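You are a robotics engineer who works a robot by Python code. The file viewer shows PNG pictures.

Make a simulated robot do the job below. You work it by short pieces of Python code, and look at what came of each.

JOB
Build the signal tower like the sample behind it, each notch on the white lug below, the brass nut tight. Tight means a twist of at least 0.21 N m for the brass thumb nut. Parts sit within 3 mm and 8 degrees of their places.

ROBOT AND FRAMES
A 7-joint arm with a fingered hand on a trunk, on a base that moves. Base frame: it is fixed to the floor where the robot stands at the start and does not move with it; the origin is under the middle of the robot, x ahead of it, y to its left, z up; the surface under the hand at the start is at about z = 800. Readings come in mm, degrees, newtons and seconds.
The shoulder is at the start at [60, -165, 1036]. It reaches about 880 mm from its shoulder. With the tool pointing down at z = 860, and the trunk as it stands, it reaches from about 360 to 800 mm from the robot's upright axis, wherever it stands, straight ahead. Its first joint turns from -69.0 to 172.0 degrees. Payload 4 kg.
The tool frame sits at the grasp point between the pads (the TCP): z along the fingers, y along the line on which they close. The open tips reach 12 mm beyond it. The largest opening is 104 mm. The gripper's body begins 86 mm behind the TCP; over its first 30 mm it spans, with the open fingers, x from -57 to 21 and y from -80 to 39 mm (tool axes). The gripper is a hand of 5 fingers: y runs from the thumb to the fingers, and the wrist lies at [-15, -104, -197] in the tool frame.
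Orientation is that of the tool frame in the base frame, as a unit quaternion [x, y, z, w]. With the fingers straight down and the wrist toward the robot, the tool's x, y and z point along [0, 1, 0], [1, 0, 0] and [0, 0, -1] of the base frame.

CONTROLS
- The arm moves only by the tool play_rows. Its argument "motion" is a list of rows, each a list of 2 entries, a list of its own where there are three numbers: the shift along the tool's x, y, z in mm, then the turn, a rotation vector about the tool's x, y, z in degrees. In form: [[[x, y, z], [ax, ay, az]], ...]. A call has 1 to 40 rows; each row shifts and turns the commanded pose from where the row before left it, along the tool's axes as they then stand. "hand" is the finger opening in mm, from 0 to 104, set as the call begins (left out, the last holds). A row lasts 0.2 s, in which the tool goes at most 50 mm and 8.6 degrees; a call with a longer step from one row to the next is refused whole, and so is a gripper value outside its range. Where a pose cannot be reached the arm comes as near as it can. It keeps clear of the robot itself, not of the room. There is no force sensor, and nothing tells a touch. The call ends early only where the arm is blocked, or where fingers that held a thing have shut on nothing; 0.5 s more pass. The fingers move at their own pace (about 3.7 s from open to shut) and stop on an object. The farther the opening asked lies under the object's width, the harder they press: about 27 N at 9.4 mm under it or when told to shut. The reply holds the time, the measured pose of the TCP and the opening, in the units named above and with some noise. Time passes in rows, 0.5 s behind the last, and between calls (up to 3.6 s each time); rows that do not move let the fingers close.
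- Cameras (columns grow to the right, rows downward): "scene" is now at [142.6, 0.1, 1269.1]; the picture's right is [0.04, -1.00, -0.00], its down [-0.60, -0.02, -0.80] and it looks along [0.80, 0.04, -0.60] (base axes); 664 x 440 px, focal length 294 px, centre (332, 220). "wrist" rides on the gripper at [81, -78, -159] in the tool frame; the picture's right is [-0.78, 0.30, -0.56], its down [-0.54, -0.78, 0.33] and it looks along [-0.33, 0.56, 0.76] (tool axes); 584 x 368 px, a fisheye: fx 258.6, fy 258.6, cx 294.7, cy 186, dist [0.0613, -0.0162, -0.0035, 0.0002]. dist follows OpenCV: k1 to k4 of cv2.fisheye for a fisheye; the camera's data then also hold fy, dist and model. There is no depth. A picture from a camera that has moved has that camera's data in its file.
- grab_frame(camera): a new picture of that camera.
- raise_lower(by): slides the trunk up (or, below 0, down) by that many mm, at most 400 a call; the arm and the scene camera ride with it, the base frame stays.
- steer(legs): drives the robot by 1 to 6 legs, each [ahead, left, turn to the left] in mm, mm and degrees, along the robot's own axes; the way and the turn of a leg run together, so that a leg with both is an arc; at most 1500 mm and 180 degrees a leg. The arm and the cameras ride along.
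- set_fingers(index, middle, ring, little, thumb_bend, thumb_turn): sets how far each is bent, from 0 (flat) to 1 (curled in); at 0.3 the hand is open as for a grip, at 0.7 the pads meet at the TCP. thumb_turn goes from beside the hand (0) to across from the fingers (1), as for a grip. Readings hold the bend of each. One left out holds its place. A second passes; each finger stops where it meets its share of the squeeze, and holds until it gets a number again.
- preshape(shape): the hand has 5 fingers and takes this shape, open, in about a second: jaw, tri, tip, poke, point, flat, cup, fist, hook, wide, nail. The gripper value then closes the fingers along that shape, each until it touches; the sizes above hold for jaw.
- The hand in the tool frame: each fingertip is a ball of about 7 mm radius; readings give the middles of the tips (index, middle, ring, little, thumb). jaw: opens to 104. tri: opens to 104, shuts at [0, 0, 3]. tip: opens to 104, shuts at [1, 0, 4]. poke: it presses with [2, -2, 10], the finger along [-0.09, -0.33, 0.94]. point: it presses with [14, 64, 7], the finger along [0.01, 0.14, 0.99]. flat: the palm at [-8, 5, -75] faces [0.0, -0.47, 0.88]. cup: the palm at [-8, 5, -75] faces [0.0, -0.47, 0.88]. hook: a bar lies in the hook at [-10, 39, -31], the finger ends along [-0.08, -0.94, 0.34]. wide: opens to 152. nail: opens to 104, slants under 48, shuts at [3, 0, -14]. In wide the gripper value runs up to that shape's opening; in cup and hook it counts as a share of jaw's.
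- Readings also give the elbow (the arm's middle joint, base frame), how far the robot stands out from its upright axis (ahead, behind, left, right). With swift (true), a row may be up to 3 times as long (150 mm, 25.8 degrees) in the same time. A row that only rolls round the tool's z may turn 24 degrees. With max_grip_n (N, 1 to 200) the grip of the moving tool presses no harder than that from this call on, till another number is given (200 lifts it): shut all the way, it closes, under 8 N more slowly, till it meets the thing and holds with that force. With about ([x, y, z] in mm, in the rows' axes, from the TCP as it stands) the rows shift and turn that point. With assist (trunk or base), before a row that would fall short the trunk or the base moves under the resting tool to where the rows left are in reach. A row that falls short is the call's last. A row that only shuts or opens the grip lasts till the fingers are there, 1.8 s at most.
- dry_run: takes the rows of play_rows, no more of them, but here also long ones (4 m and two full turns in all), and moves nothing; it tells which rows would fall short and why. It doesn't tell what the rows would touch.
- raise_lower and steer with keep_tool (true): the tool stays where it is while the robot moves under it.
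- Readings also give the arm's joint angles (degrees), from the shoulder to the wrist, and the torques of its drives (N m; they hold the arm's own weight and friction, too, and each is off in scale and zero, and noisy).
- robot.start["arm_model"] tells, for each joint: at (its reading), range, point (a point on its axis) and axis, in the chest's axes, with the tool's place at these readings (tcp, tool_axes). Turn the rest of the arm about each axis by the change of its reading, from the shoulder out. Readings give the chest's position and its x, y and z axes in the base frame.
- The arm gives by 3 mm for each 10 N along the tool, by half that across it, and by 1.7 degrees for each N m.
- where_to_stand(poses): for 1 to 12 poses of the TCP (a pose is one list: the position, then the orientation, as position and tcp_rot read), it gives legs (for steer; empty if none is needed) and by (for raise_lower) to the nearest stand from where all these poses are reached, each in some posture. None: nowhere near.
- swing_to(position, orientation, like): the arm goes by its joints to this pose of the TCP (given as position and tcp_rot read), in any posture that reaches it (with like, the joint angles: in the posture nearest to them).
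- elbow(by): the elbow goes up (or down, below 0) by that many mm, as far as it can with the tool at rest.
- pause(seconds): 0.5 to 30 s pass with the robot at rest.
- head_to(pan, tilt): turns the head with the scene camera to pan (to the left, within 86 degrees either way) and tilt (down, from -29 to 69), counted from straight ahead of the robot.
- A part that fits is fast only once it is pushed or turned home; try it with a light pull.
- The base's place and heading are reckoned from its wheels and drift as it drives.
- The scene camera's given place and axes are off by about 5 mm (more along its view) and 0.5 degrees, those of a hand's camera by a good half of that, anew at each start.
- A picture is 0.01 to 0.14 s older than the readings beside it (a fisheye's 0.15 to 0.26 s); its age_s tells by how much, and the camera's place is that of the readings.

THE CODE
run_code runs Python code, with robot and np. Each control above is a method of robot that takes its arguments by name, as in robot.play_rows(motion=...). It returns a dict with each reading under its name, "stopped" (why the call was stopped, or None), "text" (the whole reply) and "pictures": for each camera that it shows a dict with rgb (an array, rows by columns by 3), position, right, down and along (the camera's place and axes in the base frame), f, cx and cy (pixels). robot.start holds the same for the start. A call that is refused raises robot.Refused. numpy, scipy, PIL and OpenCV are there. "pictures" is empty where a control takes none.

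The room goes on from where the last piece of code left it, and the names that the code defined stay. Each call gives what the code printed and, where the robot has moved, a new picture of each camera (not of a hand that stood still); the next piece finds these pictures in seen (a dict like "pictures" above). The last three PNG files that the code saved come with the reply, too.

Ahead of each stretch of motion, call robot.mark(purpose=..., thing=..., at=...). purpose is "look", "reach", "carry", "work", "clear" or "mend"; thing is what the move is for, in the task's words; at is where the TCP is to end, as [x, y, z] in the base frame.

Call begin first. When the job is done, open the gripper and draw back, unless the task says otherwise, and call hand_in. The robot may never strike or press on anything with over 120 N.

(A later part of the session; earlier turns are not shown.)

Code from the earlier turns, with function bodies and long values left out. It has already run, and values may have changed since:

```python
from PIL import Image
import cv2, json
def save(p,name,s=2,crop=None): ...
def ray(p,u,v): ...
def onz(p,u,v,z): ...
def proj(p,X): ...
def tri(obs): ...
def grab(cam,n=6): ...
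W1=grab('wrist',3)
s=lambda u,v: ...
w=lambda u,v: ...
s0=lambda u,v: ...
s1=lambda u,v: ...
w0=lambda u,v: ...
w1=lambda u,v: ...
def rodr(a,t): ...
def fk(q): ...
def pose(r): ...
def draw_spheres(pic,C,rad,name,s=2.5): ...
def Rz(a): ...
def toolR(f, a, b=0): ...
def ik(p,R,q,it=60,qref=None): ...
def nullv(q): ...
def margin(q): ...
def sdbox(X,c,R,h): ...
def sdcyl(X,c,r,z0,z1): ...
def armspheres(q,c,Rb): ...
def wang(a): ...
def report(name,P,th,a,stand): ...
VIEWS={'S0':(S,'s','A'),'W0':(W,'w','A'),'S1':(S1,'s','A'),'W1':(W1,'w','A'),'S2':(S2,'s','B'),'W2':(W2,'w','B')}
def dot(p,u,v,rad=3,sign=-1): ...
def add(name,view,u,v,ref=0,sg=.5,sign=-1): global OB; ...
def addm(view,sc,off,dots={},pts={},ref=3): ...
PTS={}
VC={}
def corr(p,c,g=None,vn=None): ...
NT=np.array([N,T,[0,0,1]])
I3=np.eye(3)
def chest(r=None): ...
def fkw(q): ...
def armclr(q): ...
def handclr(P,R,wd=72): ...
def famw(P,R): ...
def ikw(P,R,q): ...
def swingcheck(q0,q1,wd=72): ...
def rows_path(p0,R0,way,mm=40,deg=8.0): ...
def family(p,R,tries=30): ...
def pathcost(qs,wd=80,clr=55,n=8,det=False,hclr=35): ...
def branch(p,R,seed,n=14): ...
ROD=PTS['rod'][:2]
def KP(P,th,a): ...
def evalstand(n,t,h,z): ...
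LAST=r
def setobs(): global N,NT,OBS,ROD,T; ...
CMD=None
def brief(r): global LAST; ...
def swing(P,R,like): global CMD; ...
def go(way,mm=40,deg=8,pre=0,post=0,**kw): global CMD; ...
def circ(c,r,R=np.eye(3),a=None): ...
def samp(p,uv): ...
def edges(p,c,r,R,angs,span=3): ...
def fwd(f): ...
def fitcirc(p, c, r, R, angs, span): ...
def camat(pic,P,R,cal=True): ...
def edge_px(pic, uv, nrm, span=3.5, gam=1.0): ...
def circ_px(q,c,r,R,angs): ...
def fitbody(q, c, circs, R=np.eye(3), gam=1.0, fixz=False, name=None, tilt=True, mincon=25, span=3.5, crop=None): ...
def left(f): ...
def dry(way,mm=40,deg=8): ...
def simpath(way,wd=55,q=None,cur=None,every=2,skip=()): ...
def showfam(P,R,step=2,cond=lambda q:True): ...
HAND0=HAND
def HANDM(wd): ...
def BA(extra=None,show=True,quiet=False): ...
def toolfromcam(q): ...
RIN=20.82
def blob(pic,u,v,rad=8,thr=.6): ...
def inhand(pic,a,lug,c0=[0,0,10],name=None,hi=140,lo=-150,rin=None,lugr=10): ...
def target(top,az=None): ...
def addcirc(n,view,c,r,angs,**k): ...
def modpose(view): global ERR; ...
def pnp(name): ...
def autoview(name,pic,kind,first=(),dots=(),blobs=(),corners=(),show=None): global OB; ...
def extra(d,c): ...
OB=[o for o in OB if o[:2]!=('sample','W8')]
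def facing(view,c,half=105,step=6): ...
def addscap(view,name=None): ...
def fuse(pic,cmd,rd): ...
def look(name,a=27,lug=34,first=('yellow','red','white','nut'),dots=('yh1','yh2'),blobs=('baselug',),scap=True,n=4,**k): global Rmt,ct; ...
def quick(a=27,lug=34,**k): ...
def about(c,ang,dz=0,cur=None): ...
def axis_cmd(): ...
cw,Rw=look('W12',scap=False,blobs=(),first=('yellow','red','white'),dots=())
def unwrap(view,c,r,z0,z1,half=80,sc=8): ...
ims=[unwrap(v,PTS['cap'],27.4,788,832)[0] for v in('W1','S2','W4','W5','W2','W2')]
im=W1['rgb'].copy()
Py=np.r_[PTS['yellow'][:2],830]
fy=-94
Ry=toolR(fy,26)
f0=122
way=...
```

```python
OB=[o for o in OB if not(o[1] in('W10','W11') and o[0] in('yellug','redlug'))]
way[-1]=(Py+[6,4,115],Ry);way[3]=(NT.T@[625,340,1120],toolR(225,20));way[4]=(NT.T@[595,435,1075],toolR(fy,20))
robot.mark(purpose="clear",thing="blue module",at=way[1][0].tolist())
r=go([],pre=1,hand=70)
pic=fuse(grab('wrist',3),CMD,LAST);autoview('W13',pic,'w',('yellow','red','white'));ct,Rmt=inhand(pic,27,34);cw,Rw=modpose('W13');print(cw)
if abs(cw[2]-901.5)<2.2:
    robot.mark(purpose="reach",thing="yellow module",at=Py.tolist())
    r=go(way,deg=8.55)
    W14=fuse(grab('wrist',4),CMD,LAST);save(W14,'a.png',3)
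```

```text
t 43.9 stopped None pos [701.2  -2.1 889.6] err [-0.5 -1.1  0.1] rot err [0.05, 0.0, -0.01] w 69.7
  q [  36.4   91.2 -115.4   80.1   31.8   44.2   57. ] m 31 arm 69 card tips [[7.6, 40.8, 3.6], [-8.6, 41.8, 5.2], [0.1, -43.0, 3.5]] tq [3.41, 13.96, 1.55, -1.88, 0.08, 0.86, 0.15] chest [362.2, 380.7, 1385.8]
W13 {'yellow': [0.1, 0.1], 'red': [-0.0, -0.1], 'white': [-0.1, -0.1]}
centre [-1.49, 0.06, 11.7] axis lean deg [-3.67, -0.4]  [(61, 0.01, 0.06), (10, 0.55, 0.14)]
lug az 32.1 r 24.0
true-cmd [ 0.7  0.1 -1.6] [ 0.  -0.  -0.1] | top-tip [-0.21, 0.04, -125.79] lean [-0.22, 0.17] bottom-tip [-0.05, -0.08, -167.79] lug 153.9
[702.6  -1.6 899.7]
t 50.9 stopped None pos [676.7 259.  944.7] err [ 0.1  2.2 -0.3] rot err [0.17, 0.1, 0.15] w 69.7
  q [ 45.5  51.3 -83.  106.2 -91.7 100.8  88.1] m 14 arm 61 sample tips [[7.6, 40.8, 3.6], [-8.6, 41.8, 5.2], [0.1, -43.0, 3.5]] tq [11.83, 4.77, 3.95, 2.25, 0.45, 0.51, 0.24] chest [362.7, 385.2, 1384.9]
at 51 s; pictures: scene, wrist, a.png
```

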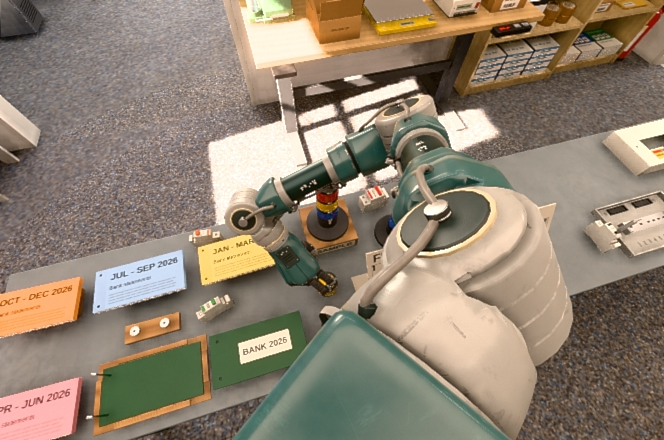

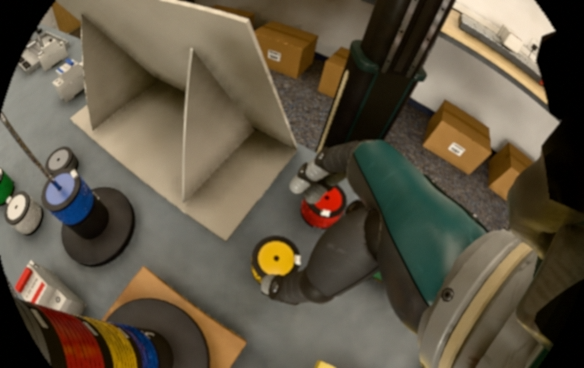

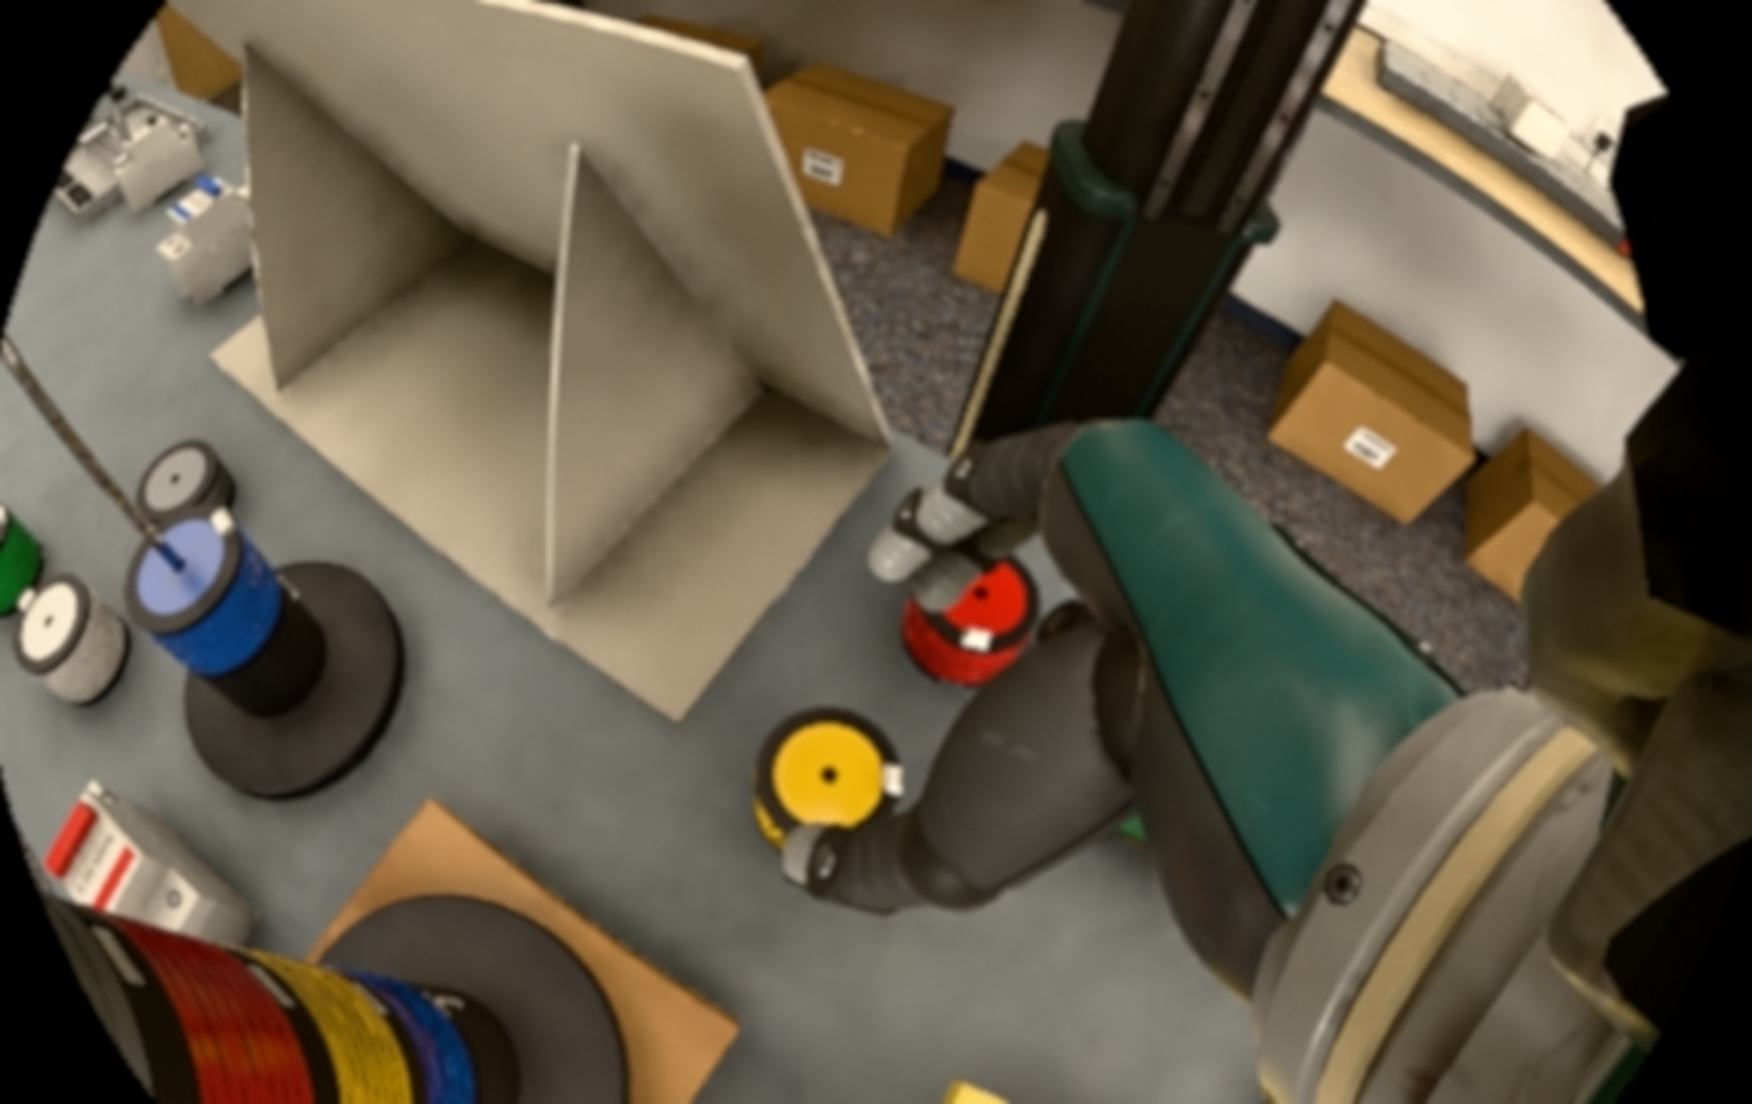

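```python
autoview('W14',W14,'w',['yellow','red','white','cap'],[],['yellug','redlug'],['foot','blkNR','blkNL'],'b.png')
q=VC['W14'];print(onz(q,*[o for o in OB if o[:2]==('yellow','W14')][0][2:4],841),PTS['yellow'])
for a,b in(('yellow','yellug'),('red','redlug')):
    o=[o for o in OB if o[:2]==(b,'W14')][0]
    for h in(2,4): d=onz(q,o[2],o[3],PTS[a][2]+h)-PTS[a];print(a,np.degrees(np.arctan2(d[1],d[0])),np.hypot(*d[:2]))
Pt,Rt=toolfromcam(q);print(Pt-CMD[0])
simpath([(Py,Ry)],70,every=2)
showfam(CMD[0],Ry,2,lambda q:q[5]>0 and q[2]<-60);print();showfam(Py,Ry,2,lambda q:q[5]>0 and q[2]<-60)
Image.fromarray(unwrap('W14',PTS['rod'],27.4,840,915,sc=10)[0]).save('a.png')
```

```text
W14 {'yellow': [-0.1, 0.2], 'red': [-0.1, 0.3], 'white': [0.1, -0.0], 'cap': [-0.1, 0.0], 'yellug': [0.8, -1.6], 'redlug': [-0.2, 0.0], 'foot': [-0.0, 0.8], 'blkNR': [-0.5, -1.1], 'blkNL': [0.1, -0.9]}
[670.4 252.8 841. ] [670.6 252.8 840.7]
yellow 100.97398017008942 24.62648143384856
yellow 99.55662121999451 24.31492955510251
red 5.475644850782158 24.00198941196178
red 4.455718187699847 25.109955936449442
[ 1.6  1.3 -1.7]
[578. 432. 907.] [ 43.  49. -85. 101. -95.  98.  84.] m 17 sample 55 arm 42 sample
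[576. 430. 868.] [ 41.  47. -86.  95. -97.  94.  81.] m 20 block 47 arm 27 sample
[575. 428. 830.] [ 38.  43. -87.  88. -99.  91.  78.] m 23 cover 30 arm 20 sample
[  90.   37. -145.  106.  -64.   65.   80.] m 2 clr 105 sample elb [ 722.  368. 1371.]
[  83.   43. -133.  106.  -72.   73.   84.] m 14 clr 94 sample elb [ 717.  330. 1339.]
[  73.   48. -119.  106.  -78.   82.   86.] m 27 clr 85 sample elb [ 706.  300. 1307.]
[  63.   51. -105.  106.  -84.   89.   87.] m 25 clr 73 sample elb [ 691.  277. 1276.]
[ 52.  52. -91. 106. -89.  97.  88.] m 18 clr 64 sample elb [ 673.  260. 1246.]
[ 41.  51. -77. 106. -94. 104.  87.] m 11 clr 58 sample elb [ 652.  249. 1216.]
[ 31.  49. -63. 106. -99. 111.  87.] m 3 clr 53 sample elb [ 626.  242. 1185.]

[  74.   29. -145.   88.  -63.   58.   73.] m 2 clr 57 sample elb [ 705.  406. 1284.]
[  68.   35. -133.   88.  -73.   66.   76.] m 14 clr 41 sample elb [ 700.  368. 1263.]
[  60.   39. -120.   88.  -82.   74.   78.] m 27 clr 27 sample elb [ 687.  335. 1239.]
[  51.   42. -106.   88.  -90.   81.   79.] m 33 clr 20 sample elb [ 670.  308. 1214.]
[ 41.  43. -92.  88. -97.  89.  78.] m 26 clr 19 sample elb [ 648.  288. 1189.]
[  32.   43.  -77.   88. -104.   96.   77.] m 18 clr 25 sample elb [ 622.  273. 1164.]
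[  23.   40.  -64.   88. -112.  103.   74.] m 11 clr 23 card elb [ 593.  265. 1139.]
at 51 s; pictures: b.png, a.png
```

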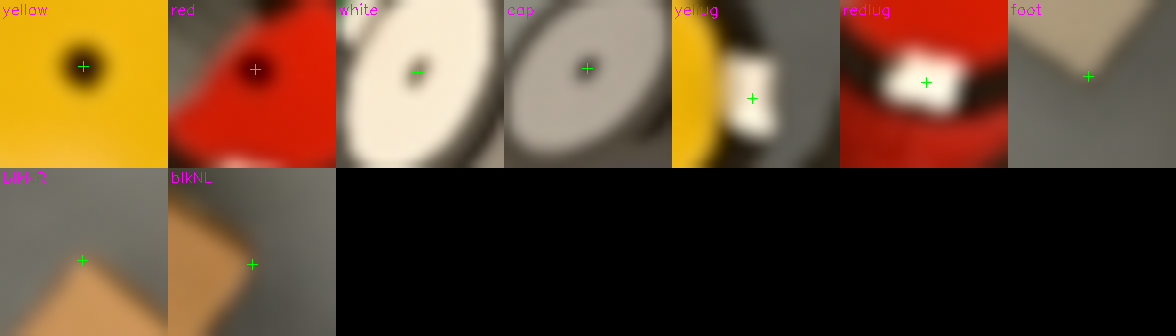

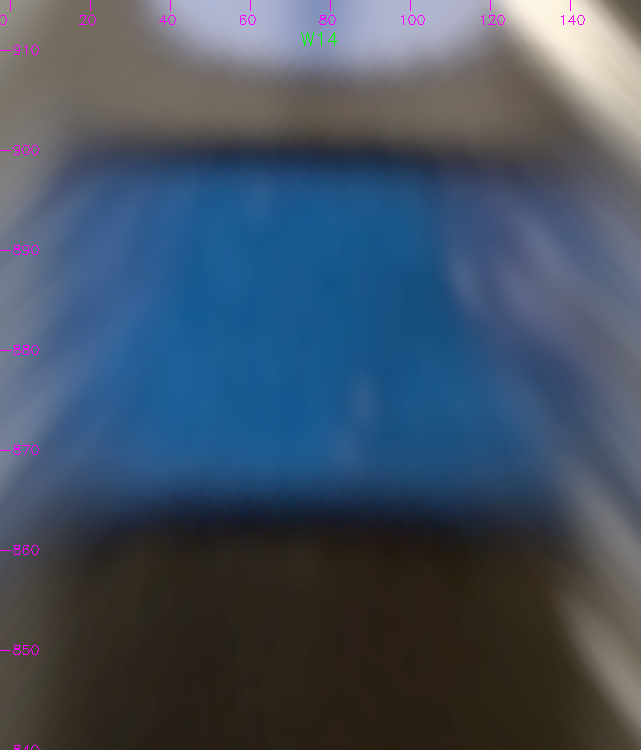

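```python
fy=-86;ay=25;Ry=toolR(fy,ay)
Py=np.r_[PTS['yellow'][:2],829]-1.9*fwd(fy)-[1.,.8,0]
q=simpath([(Py,Ry)],70,every=2);print(handclr(np.r_[ROD,931],toolR(fy+55,22),70))
assert armclr(q)[0]>24
r=go([(Py+[0,0,60],Ry,28),(Py+[0,0,20],Ry,20),(Py,Ry,10)])
W15=fuse(grab('wrist',4),CMD,LAST);save(W15,'a.png',3)
ct,Rmt=inhand(W15,ay,None,name='b.png',lo=-150,hi=140)
```

```text
[577. 432. 906.] [ 43.  49. -85. 101. -96.  98.  83.] m 16 sample 57 arm 44 sample
[575. 430. 868.] [  41.   46.  -87.   96. -100.   95.   79.] m 19 block 48 arm 32 sample
[573. 429. 829.] [  39.   42.  -89.   89. -103.   93.   75.] m 22 cover 33 arm 30 sample
{'card': 35, 'sample': 63, 'block': 107, 'ypad': 263, 'cover': 301, 'gbrk': 373, 'rbrk': 76, 'rod': 14}
t 52.7 stopped None pos [668.2 254.6 828.8] err [-1.3  0.7 -0.2] rot err [0.16, -0.07, 0.17] w 69.7
  q [  38.7   42.   -89.1   89.9 -103.3   92.8   75.2] m 22 arm 33 sample tips [[7.6, 40.8, 3.6], [-8.6, 41.8, 5.2], [0.1, -43.0, 3.5]] tq [11.46, 5.29, 3.66, 2.8, 0.36, 0.6, 0.16] chest [362.6, 385.6, 1384.9]
centre [2.95, 1.07, 10.33] axis lean deg [0.25, 0.1]  [(73, -0.0, 0.06), (12, 0.16, 0.08)]
at 53 s; pictures: scene, wrist, a.png, b.png
```

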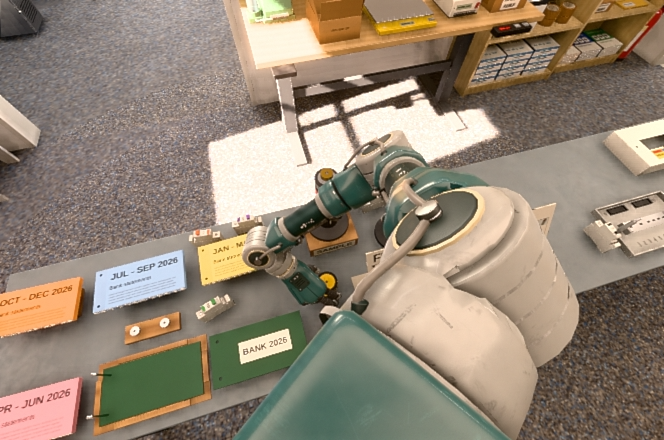

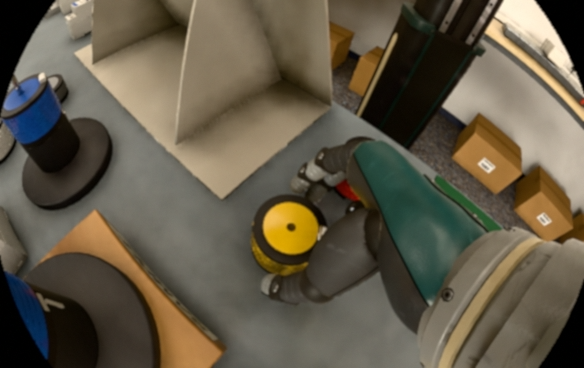

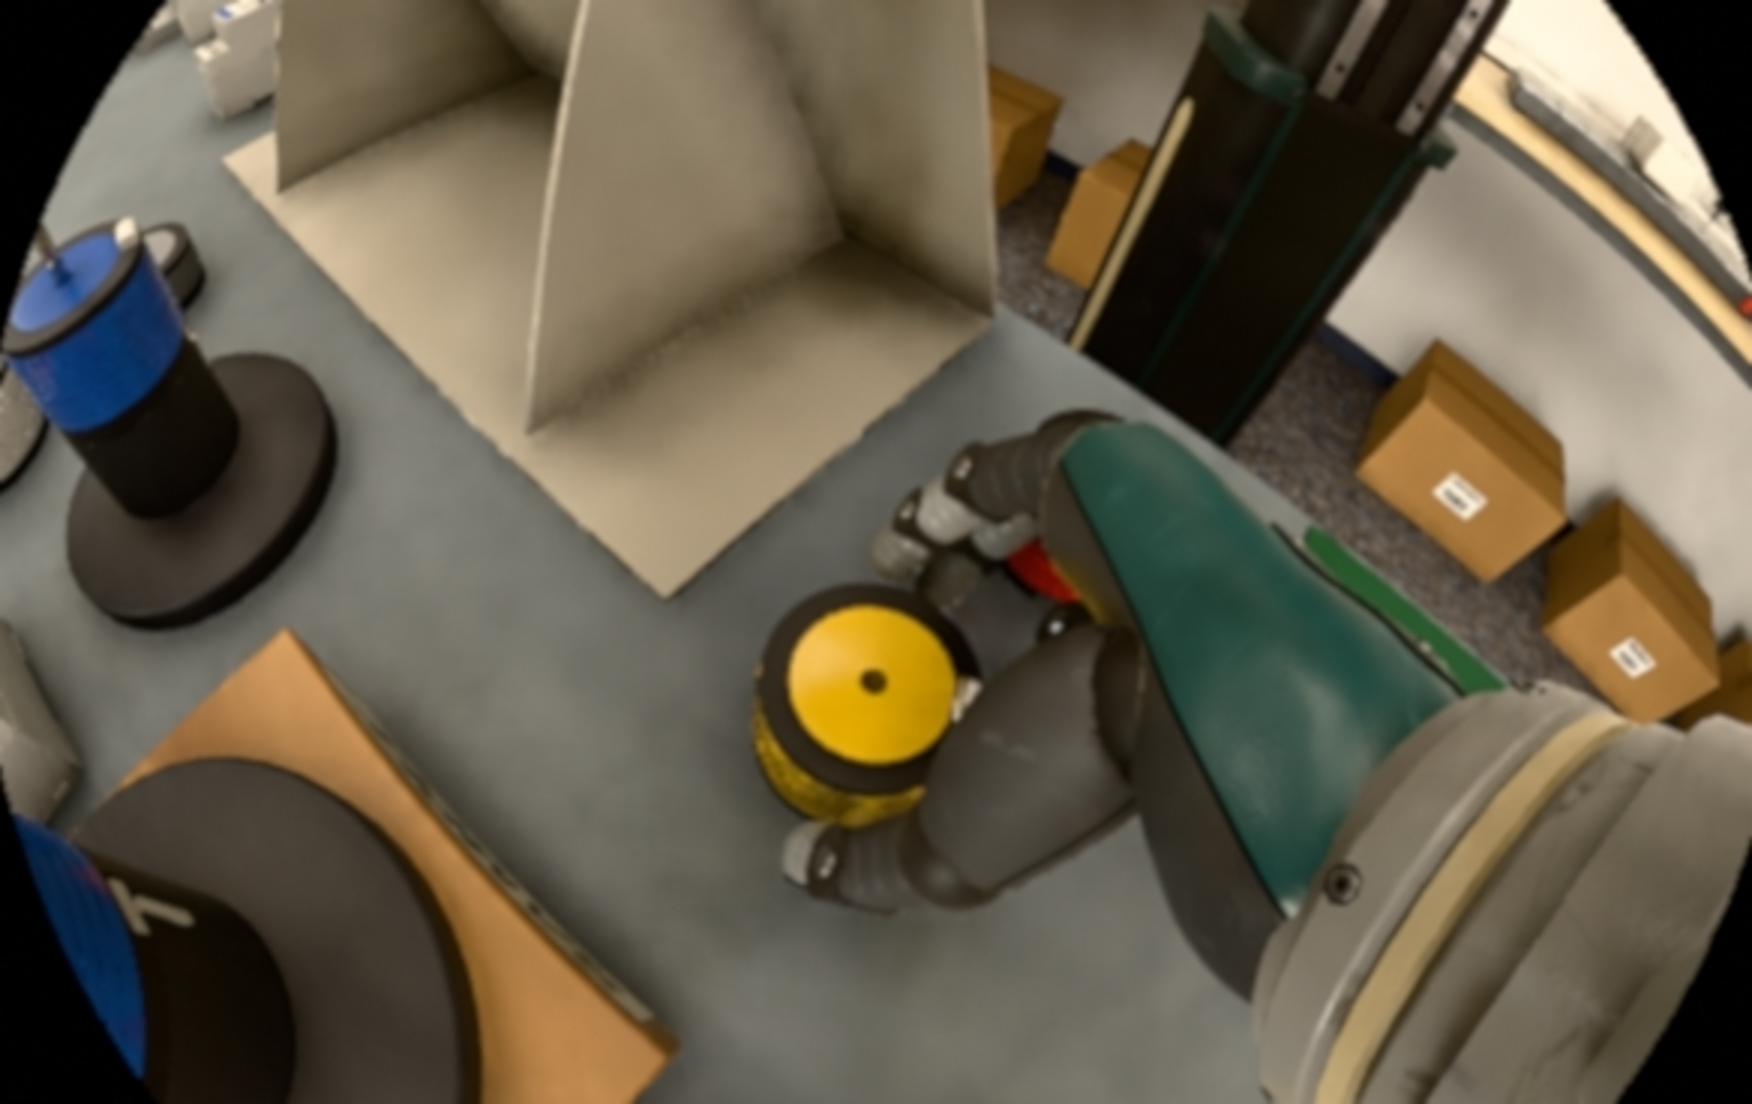

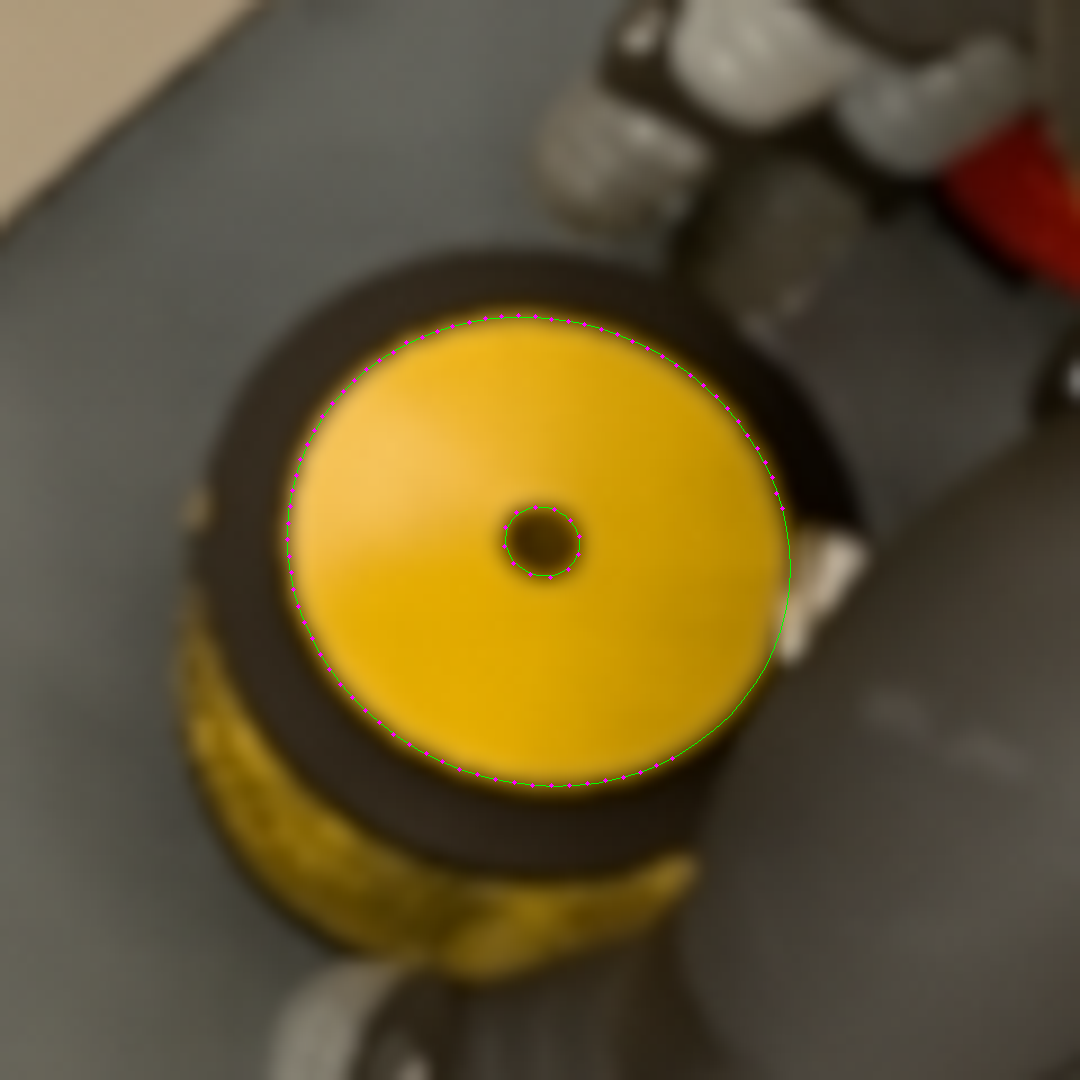

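```python
def lugedge(pic,a,ct,Rmt,rng_,h=4.5):
    H=toolR(0,a);q=camat(pic,np.zeros(3),H);c=H@ct;Rm=H@Rmt;Rm=Rm@Rz(-np.degrees(np.arctan2(Rm[1,0],Rm[0,0])));an=np.arange(*rng_,.25)
    I=np.mean([samp(pic,proj(q,circ(c+h*Rm[:,2],r_,Rm,an))).min(1) for r_ in(23.5,24.5,25.5)],0);m=I>(I.max()+np.percentile(I,10))/2
    return an[m][0],an[m][-1]
e0=lugedge(W15,ay,ct,Rmt,(165,225));print(e0)
r=go([],pre=1,hand=0,max_grip_n=14)
pic=grab('wrist',3);ct,Rmt=inhand(pic,ay,None,name='b.png');print(lugedge(pic,ay,ct,Rmt,(165,225)))
HAND=HANDM
fr=fy+55;Pv=np.r_[ROD,1080]+40*left(fr)-42*fwd(fr);print(NT@Pv)
way=[(CMD[0]+[0,0,20],Ry,10),(NT.T@[585,435,950],Ry,35),(NT.T@[610,420,1050],toolR(fy+10,20)),(NT.T@[630,335,1100],toolR(fy+35,20)),(Pv,toolR(fr,22),30)]
simpath(way+[(np.r_[ROD,1070],toolR(fr,22)),(np.r_[ROD,932],toolR(fr,22))],every=3,skip=('rod',));dry(way+[(np.r_[ROD,1070],toolR(fr,22)),(np.r_[ROD,932],toolR(fr,22))])
```

```text
(np.float64(185.25), np.float64(197.75))
t 54.4 stopped None pos [668.4 254.6 828.4] err [-1.1  0.7 -0.6] rot err [0.08, -0.15, 0.18] w 48.0
  q [  38.7   42.1  -89.1   89.8 -103.4   92.7   75.1] m 22 arm 32 sample tips [[8.8, 30.7, 4.4], [-7.7, 31.4, 4.3], [-0.4, -33.0, 3.5]] tq [11.58, 5.04, 3.6, 2.49, 0.42, 0.74, 0.16] chest [362.5, 385.5, 1384.9]
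centre [1.85, -0.29, 14.47] axis lean deg [-0.16, 0.19]  [(73, -0.0, 0.05), (12, 0.22, 0.05)]
(np.float64(190.0), np.float64(199.25))
[ 645.4  241.9 1080. ]
[573. 429. 839.] [  39.   43.  -89.   91. -103.   94.   75.] m 21 cover 35 arm 31 sample
[573. 429. 849.] [  40.   44.  -88.   93. -102.   94.   76.] m 20 cover 39 arm 32 sample
[579. 432. 900.] [ 43.  48. -86. 101. -99.  99.  80.] m 15 sample 59 arm 45 sample
[585. 435. 950.] [ 47.  51. -84. 108. -94. 104.  83.] m 11 card 60 arm 69 sample
[ 597.  427. 1000.] [ 51.  55. -82. 115. -91. 108.  80.] m 6 card 43 arm 100 sample
[ 610.  420. 1050.] [ 55.  60. -79. 121. -86. 113.  76.] m 1 card 39 arm 136 sample
[ 620.  377. 1075.] [ 57.  67. -80. 129. -91. 118.  65.] m -2 card 33 arm 159 sample
[ 630.  335. 1100.] [ 58.  76. -80. 137. -98. 121.  51.] m -5 card 46 arm 185 sample
[ 638.  288. 1090.] [  55.   86.  -84.  141. -112.  116.   35.] m -1 card 43 arm 175 card
[ 645.  242. 1080.] [  51.   97.  -88.  144. -129.  106.   21.] m 0 card 44 arm 163 card
[ 661.  217. 1075.] [  50.  101.  -89.  141. -131.  101.   16.] m 3 card 55 arm 164 card
[ 676.  192. 1070.] [  50.  105.  -90.  137. -132.   96.   11.] m 6 card 63 arm 164 card
[ 676.  192. 1001.] [  45.   96.  -96.  129. -138.   90.   19.] m 14 card 39 arm 106 card
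[676. 192. 932.] [  41.   86. -101.  120. -142.   85.   24.] m 21 card 36 arm 53 card
22 would fall short: row 16 (row 16: joint 4 at its end (1 is at the shoulder); short by 9.0 mm and 2.0 degrees; another posture of the arm reaches the last pose; with assist the robot looks for a place from which the rows are in reach)
at 54 s; pictures: scene, wrist, b.png
```

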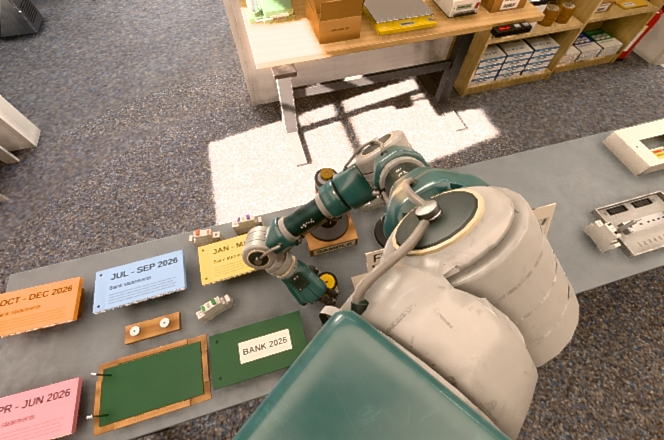

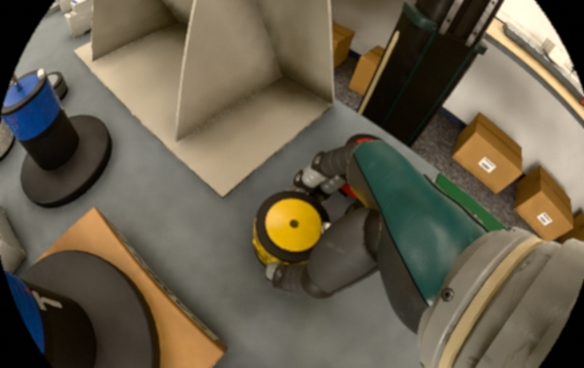

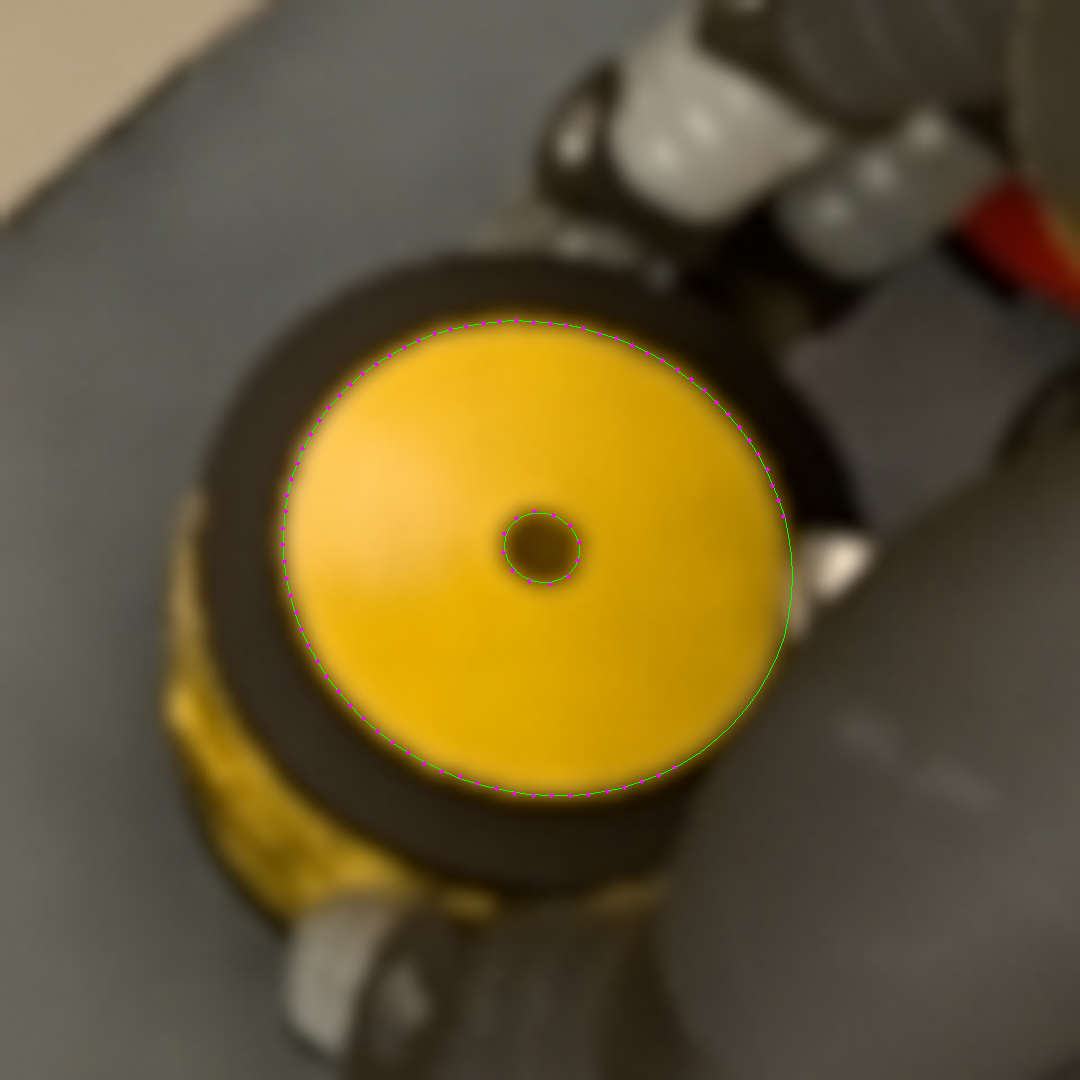

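```python
fv=-52;Pv=np.r_[ROD,1072]+30*left(fv)-46*fwd(fv);print(NT@Pv)
way=[(CMD[0]+[0,0,20],Ry,10),(NT.T@[588,435,950],Ry,35),(NT.T@[618,420,1050],toolR(fy+8,20)),(NT.T@[640,335,1095],toolR(fy+22,19)),(Pv,toolR(fv,22),30)]
simpath(way,every=3)
def ok(way,**k):
    rows=[];cur=CMD
    for wv in way: rows+=rows_path(*cur,[wv[:2]],wv[2] if len(wv)>2 else k.get('mm',40),wv[3] if len(wv)>3 else k.get('deg',8));cur=(np.array(wv[0],float),wv[1])
    t=robot.dry_run(motion=rows)['text'].split('\n')[0];print(len(rows),t);return t.startswith('every')
assert ok(way)
robot.mark(purpose="carry",thing="yellow module",at=[*ROD.tolist(),930])
r=go(way)
W16=fuse(grab('wrist',4),CMD,LAST);save(W16,'a.png',3)
ct,Rmt=inhand(W16,ay,None,name='b.png');print(lugedge(W16,ay,ct,Rmt,(165,225)))
```

```text
[ 656.   243.7 1072. ]
[573. 429. 839.] [  39.   43.  -89.   91. -103.   94.   75.] m 21 cover 35 arm 31 sample
[573. 429. 849.] [  40.   44.  -88.   93. -102.   94.   76.] m 20 cover 39 arm 32 sample
[581. 432. 900.] [ 43.  48. -86. 101. -99.  99.  80.] m 15 sample 58 arm 44 sample
[588. 435. 950.] [ 47.  51. -84. 107. -94. 104.  83.] m 11 card 61 arm 68 sample
[ 603.  427. 1000.] [ 51.  56. -81. 114. -90. 108.  80.] m 6 card 45 arm 98 sample
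[ 618.  420. 1050.] [ 56.  60. -78. 119. -86. 113.  76.] m 2 card 45 arm 134 sample
[ 629.  377. 1072.] [ 57.  68. -78. 125. -88. 116.  67.] m 0 card 38 arm 153 sample
[ 640.  335. 1095.] [ 58.  77. -78. 130. -91. 118.  55.] m -2 sample 42 arm 170 sample
[ 648.  289. 1084.] [  55.   84.  -80.  132. -101.  115.   45.] m 0 card 51 arm 161 sample
[ 656.  244. 1072.] [  52.   92.  -83.  134. -112.  109.   34.] m 5 rod 28 arm 158 sample
15 every row is in reach
t 58.0 stopped None pos [ 698.    53.3 1072.3] err [0.2 0.1 0.3] rot err [-0.2, 0.05, 0.25] w 47.6
  q [  63.8   91.1  -95.1  134.2 -111.8  110.4   35.3] m 4 arm 159 sample tips [[8.8, 30.7, 4.4], [-8.9, 31.2, 4.8], [0.7, -31.6, 2.7]] tq [5.86, 5.08, 4.01, 1.03, -0.02, 1.08, 0.26] chest [363.0, 382.6, 1386.7]
centre [1.3, -0.35, 13.89] axis lean deg [-1.01, 0.09]  [(73, -0.01, 0.04), (12, 0.17, 0.07)]
(np.float64(190.5), np.float64(198.75))
at 58 s; pictures: scene, wrist, a.png, b.png
```

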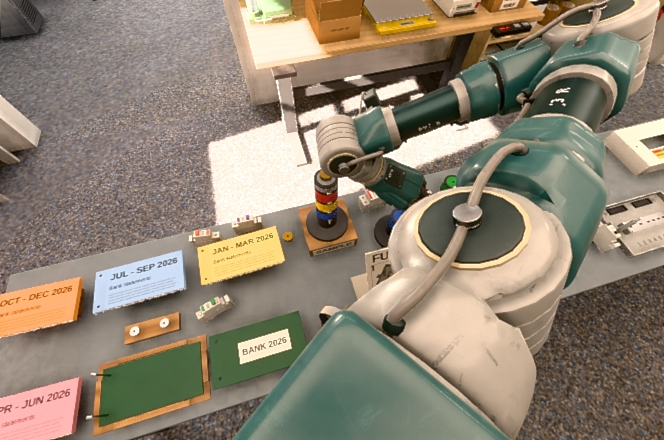

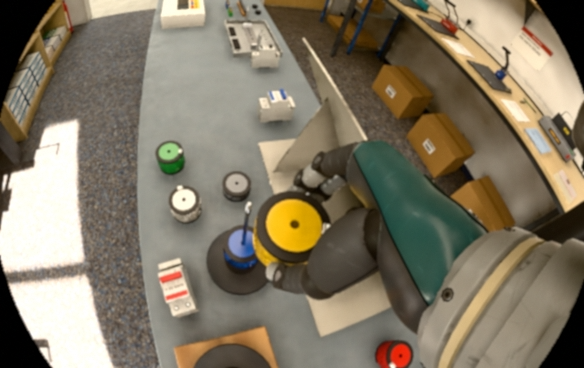

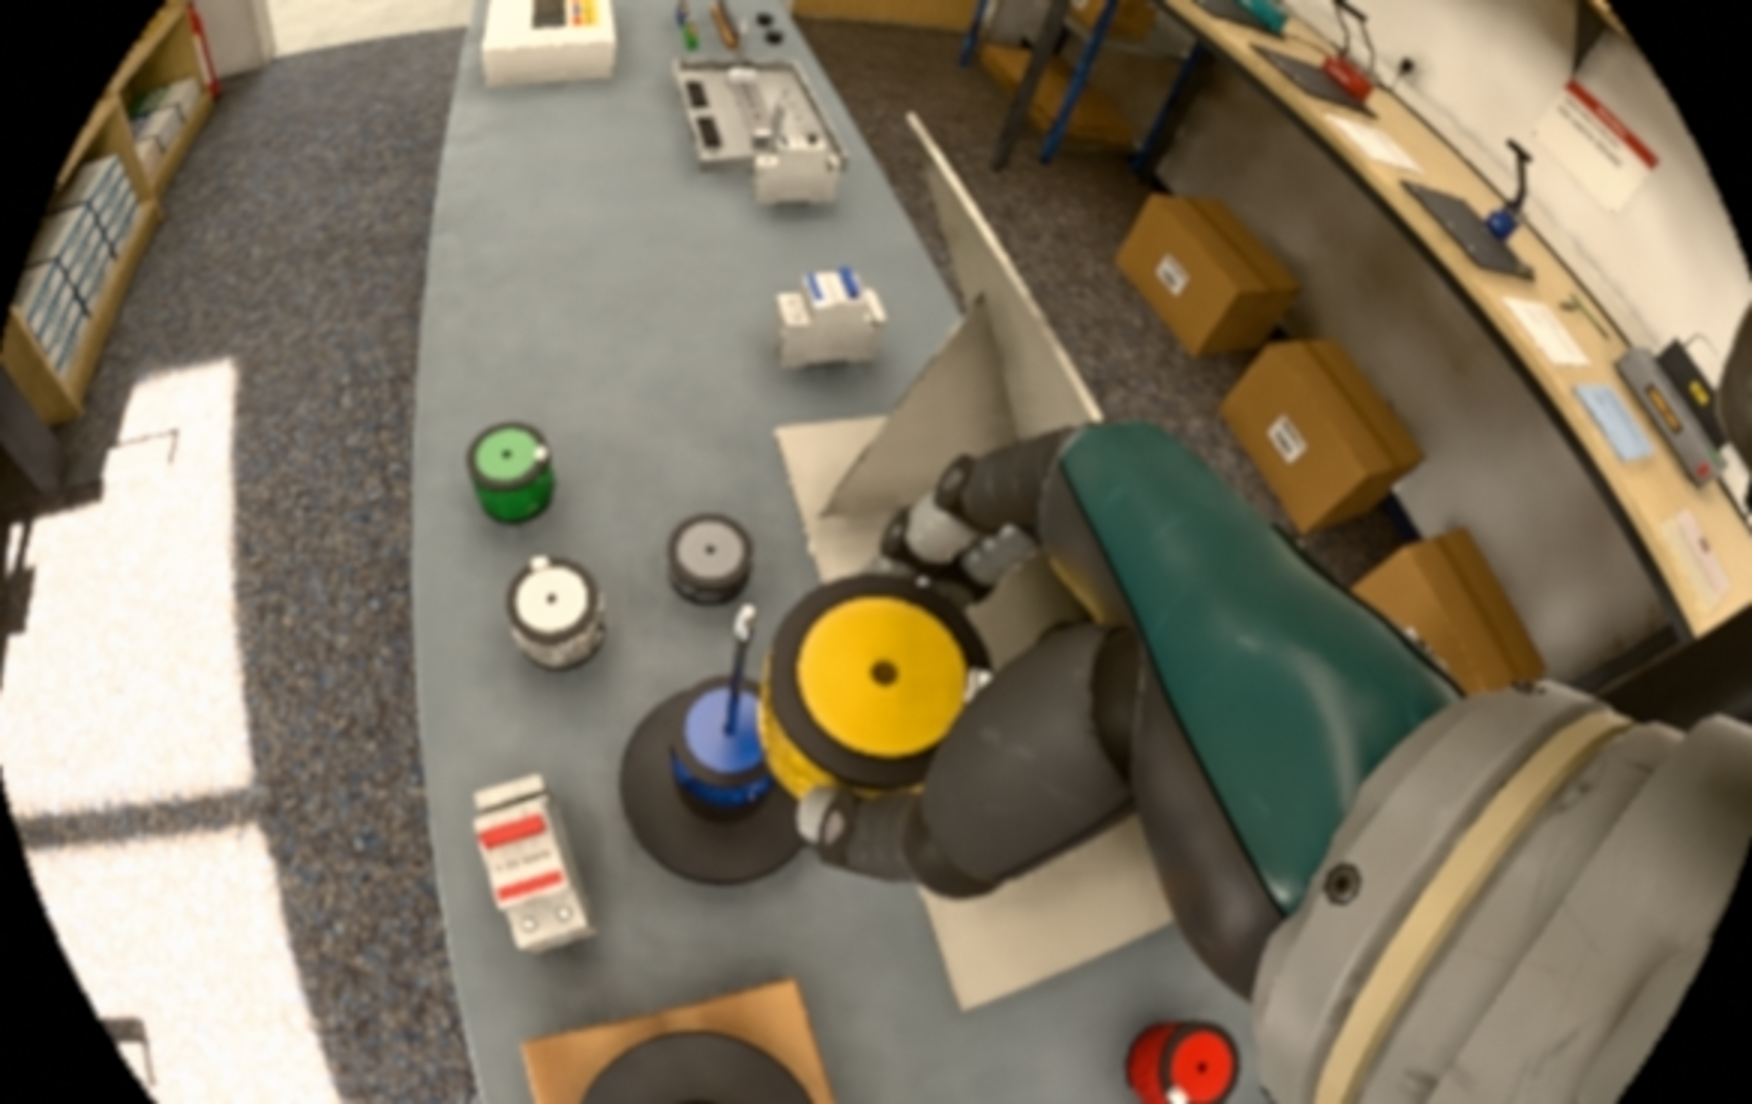

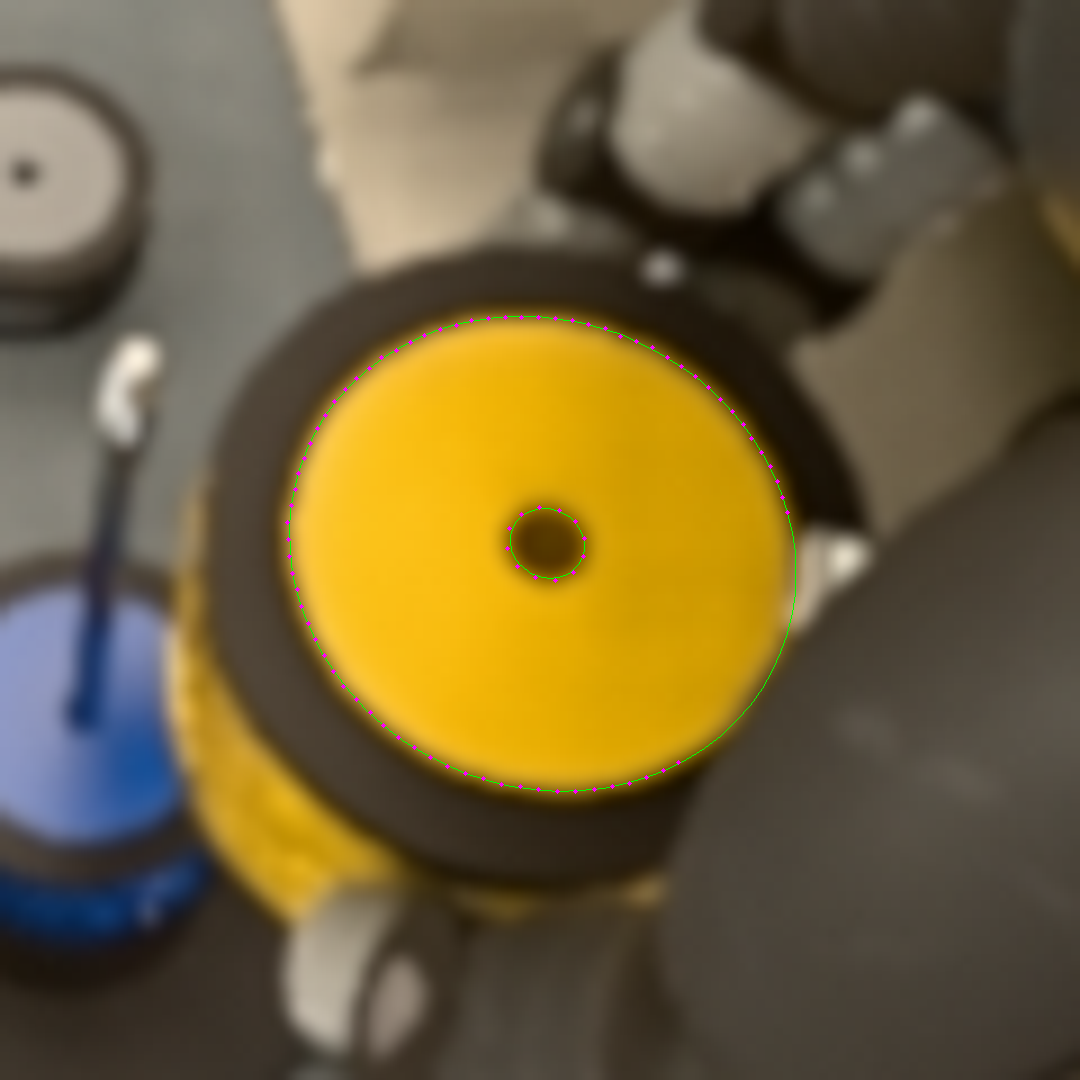

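```python
autoview('W16',W16,'w',['green','white','cap','red'],[],[],['foot','blkNR','blkFR'])
u0=(proj(camat(W16,np.zeros(3),I3),ct)-60).astype(int)
add('rod','W16',u0[0]+137/9,u0[1]+358/9,0,.25);add('cardTR','W16',912/3,117/3,0,.6)
addcirc('disc','W16',PTS['disc'],59.5,np.r_[-70:100:6])
cb,_=fitbody(VC['W16'],np.r_[ROD,901],[(0,RIN,np.r_[-120:110:8])],tilt=False,span=2.2)
fitbody(VC['W14'],np.r_[ROD,901],[(0,RIN,np.r_[-170:130:8])],tilt=False,span=2.0)
for h in(2,4): d=onz(VC['W14'],*blob(W14,220/3,520/3,6,.7),901+h)-PTS['rod'];print('blue lug',np.degrees(np.arctan2(d[1],d[0])),np.hypot(*d[:2]))
BA(extra,show=['rod','cap','white','green','red','nut','rod0'],quiet=True);setobs()
ct,Rmt=inhand(W16,ay,None);Rmt=Rmt@Rz(187.3);modpose('W16')
LUG=154.8;TIP=PTS['rod'].copy()
Ph,Rh=target(TIP+[0,0,47.5]);print(Ph,handclr(Ph-[0,0,130],Rh,50))
way=[(Ph+[0,0,5],Rh,20),(Ph,Rh,3)];assert ok(way)
r=go(way,post=1)
W17=fuse(grab('wrist',4),CMD,LAST);save(W17,'a.png',3)
```

```text
W16 {'green': [0.1, 0.1], 'white': [0.1, 0.1], 'cap': [0.0, -0.0], 'red': [-0.1, -0.1], 'foot': [-0.6, 0.3], 'blkNR': [0.6, -0.6], 'blkFR': [-0.9, 0.4]}
centre [701.89, -1.64, 804.5] axis lean deg [0.0, 0.0] scale 2.94 [(29, -0.01, 0.12)]
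centre [702.25, -2.69, 900.12] axis lean deg [0.0, 0.0]  [(29, 0.0, 0.03)]
centre [701.98, -3.55, 900.17] axis lean deg [0.0, 0.0]  [(38, 0.0, 0.04)]
blue lug 162.82654918975499 23.427235966835184
blue lug 157.26111047006572 23.513497482657886
cost 104 497 {'s': [0.33, 4.11, 3.17, -0.46, 0.4, 0.3], 'w': [-0.71, 0.54, -5.0, 0.01, -0.22, -0.16]} sd w [0.67, 1.04, 1.56, 0.08, 0.08, 0.11]
W13 3 rms 0.05 [0.27, 0.22, -0.71, 0.0, 0.01, -0.07] []
W14 9 rms 0.18 [0.24, -0.04, -0.52, -0.04, -0.22, 0.0] []
W16 10 rms 0.25 [0.1, 0.09, -0.7, -0.03, -0.09, -0.09] []
cap [ 640.1 -133.8  824.4] [0.8 0.9 2.1] nt 652 48
green [ 734.  -250.6  840.5] [1.  0.9 1.9] nt 775 -38
nut [852.2 272.5 815.5] [0.6 0.6 2. ] nt 744 497
red [571.8 294.5 840.5] [0.6 0.6 1.9] nt 468 441
rod [ 702.1   -1.9 1025.4] [0.5 0.5 1.9] nt 675 192
rod0 [702.1  -1.9 860. ] [0.5 0.5 2.1] nt 675 192
white [ 745.  -137.2  840.6] [0.8 0.7 1.9] nt 754 74
centre [1.09, -0.32, 12.69] axis lean deg [-1.03, 0.08]  [(73, -0.01, 0.04), (12, 0.17, 0.07)]
true-cmd [ 0.5  0.1 -0.6] [-0.1 -0.1  0. ] | top-tip [-2.98, 53.63, 58.64] lean [1.22, -1.37] bottom-tip [-3.87, 54.63, 16.66] lug 135.3
[ 700.7   -1.  1060.8] {'card': 30, 'sample': 64, 'block': 105, 'ypad': 260, 'cover': 296, 'gbrk': 368, 'rbrk': 56, 'rod': -36}
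5 every row is in reach
t 59.3 stopped None pos [ 701.4   -1.7 1061.2] err [ 0.7 -0.7  0.4] rot err [0.01, -0.16, 0.06] w 47.4
  q [  57.   102.7  -98.7  137.6 -135.1   98.1   15.5] m 6 arm 152 card tips [[8.8, 30.7, 4.4], [-8.0, 30.6, 4.4], [-1.3, -32.1, 3.0]] tq [3.15, 6.97, 3.4, 0.82, -0.47, 0.97, 0.23] chest [362.8, 382.2, 1386.7]
at 59 s; pictures: scene, wrist, a.png
```

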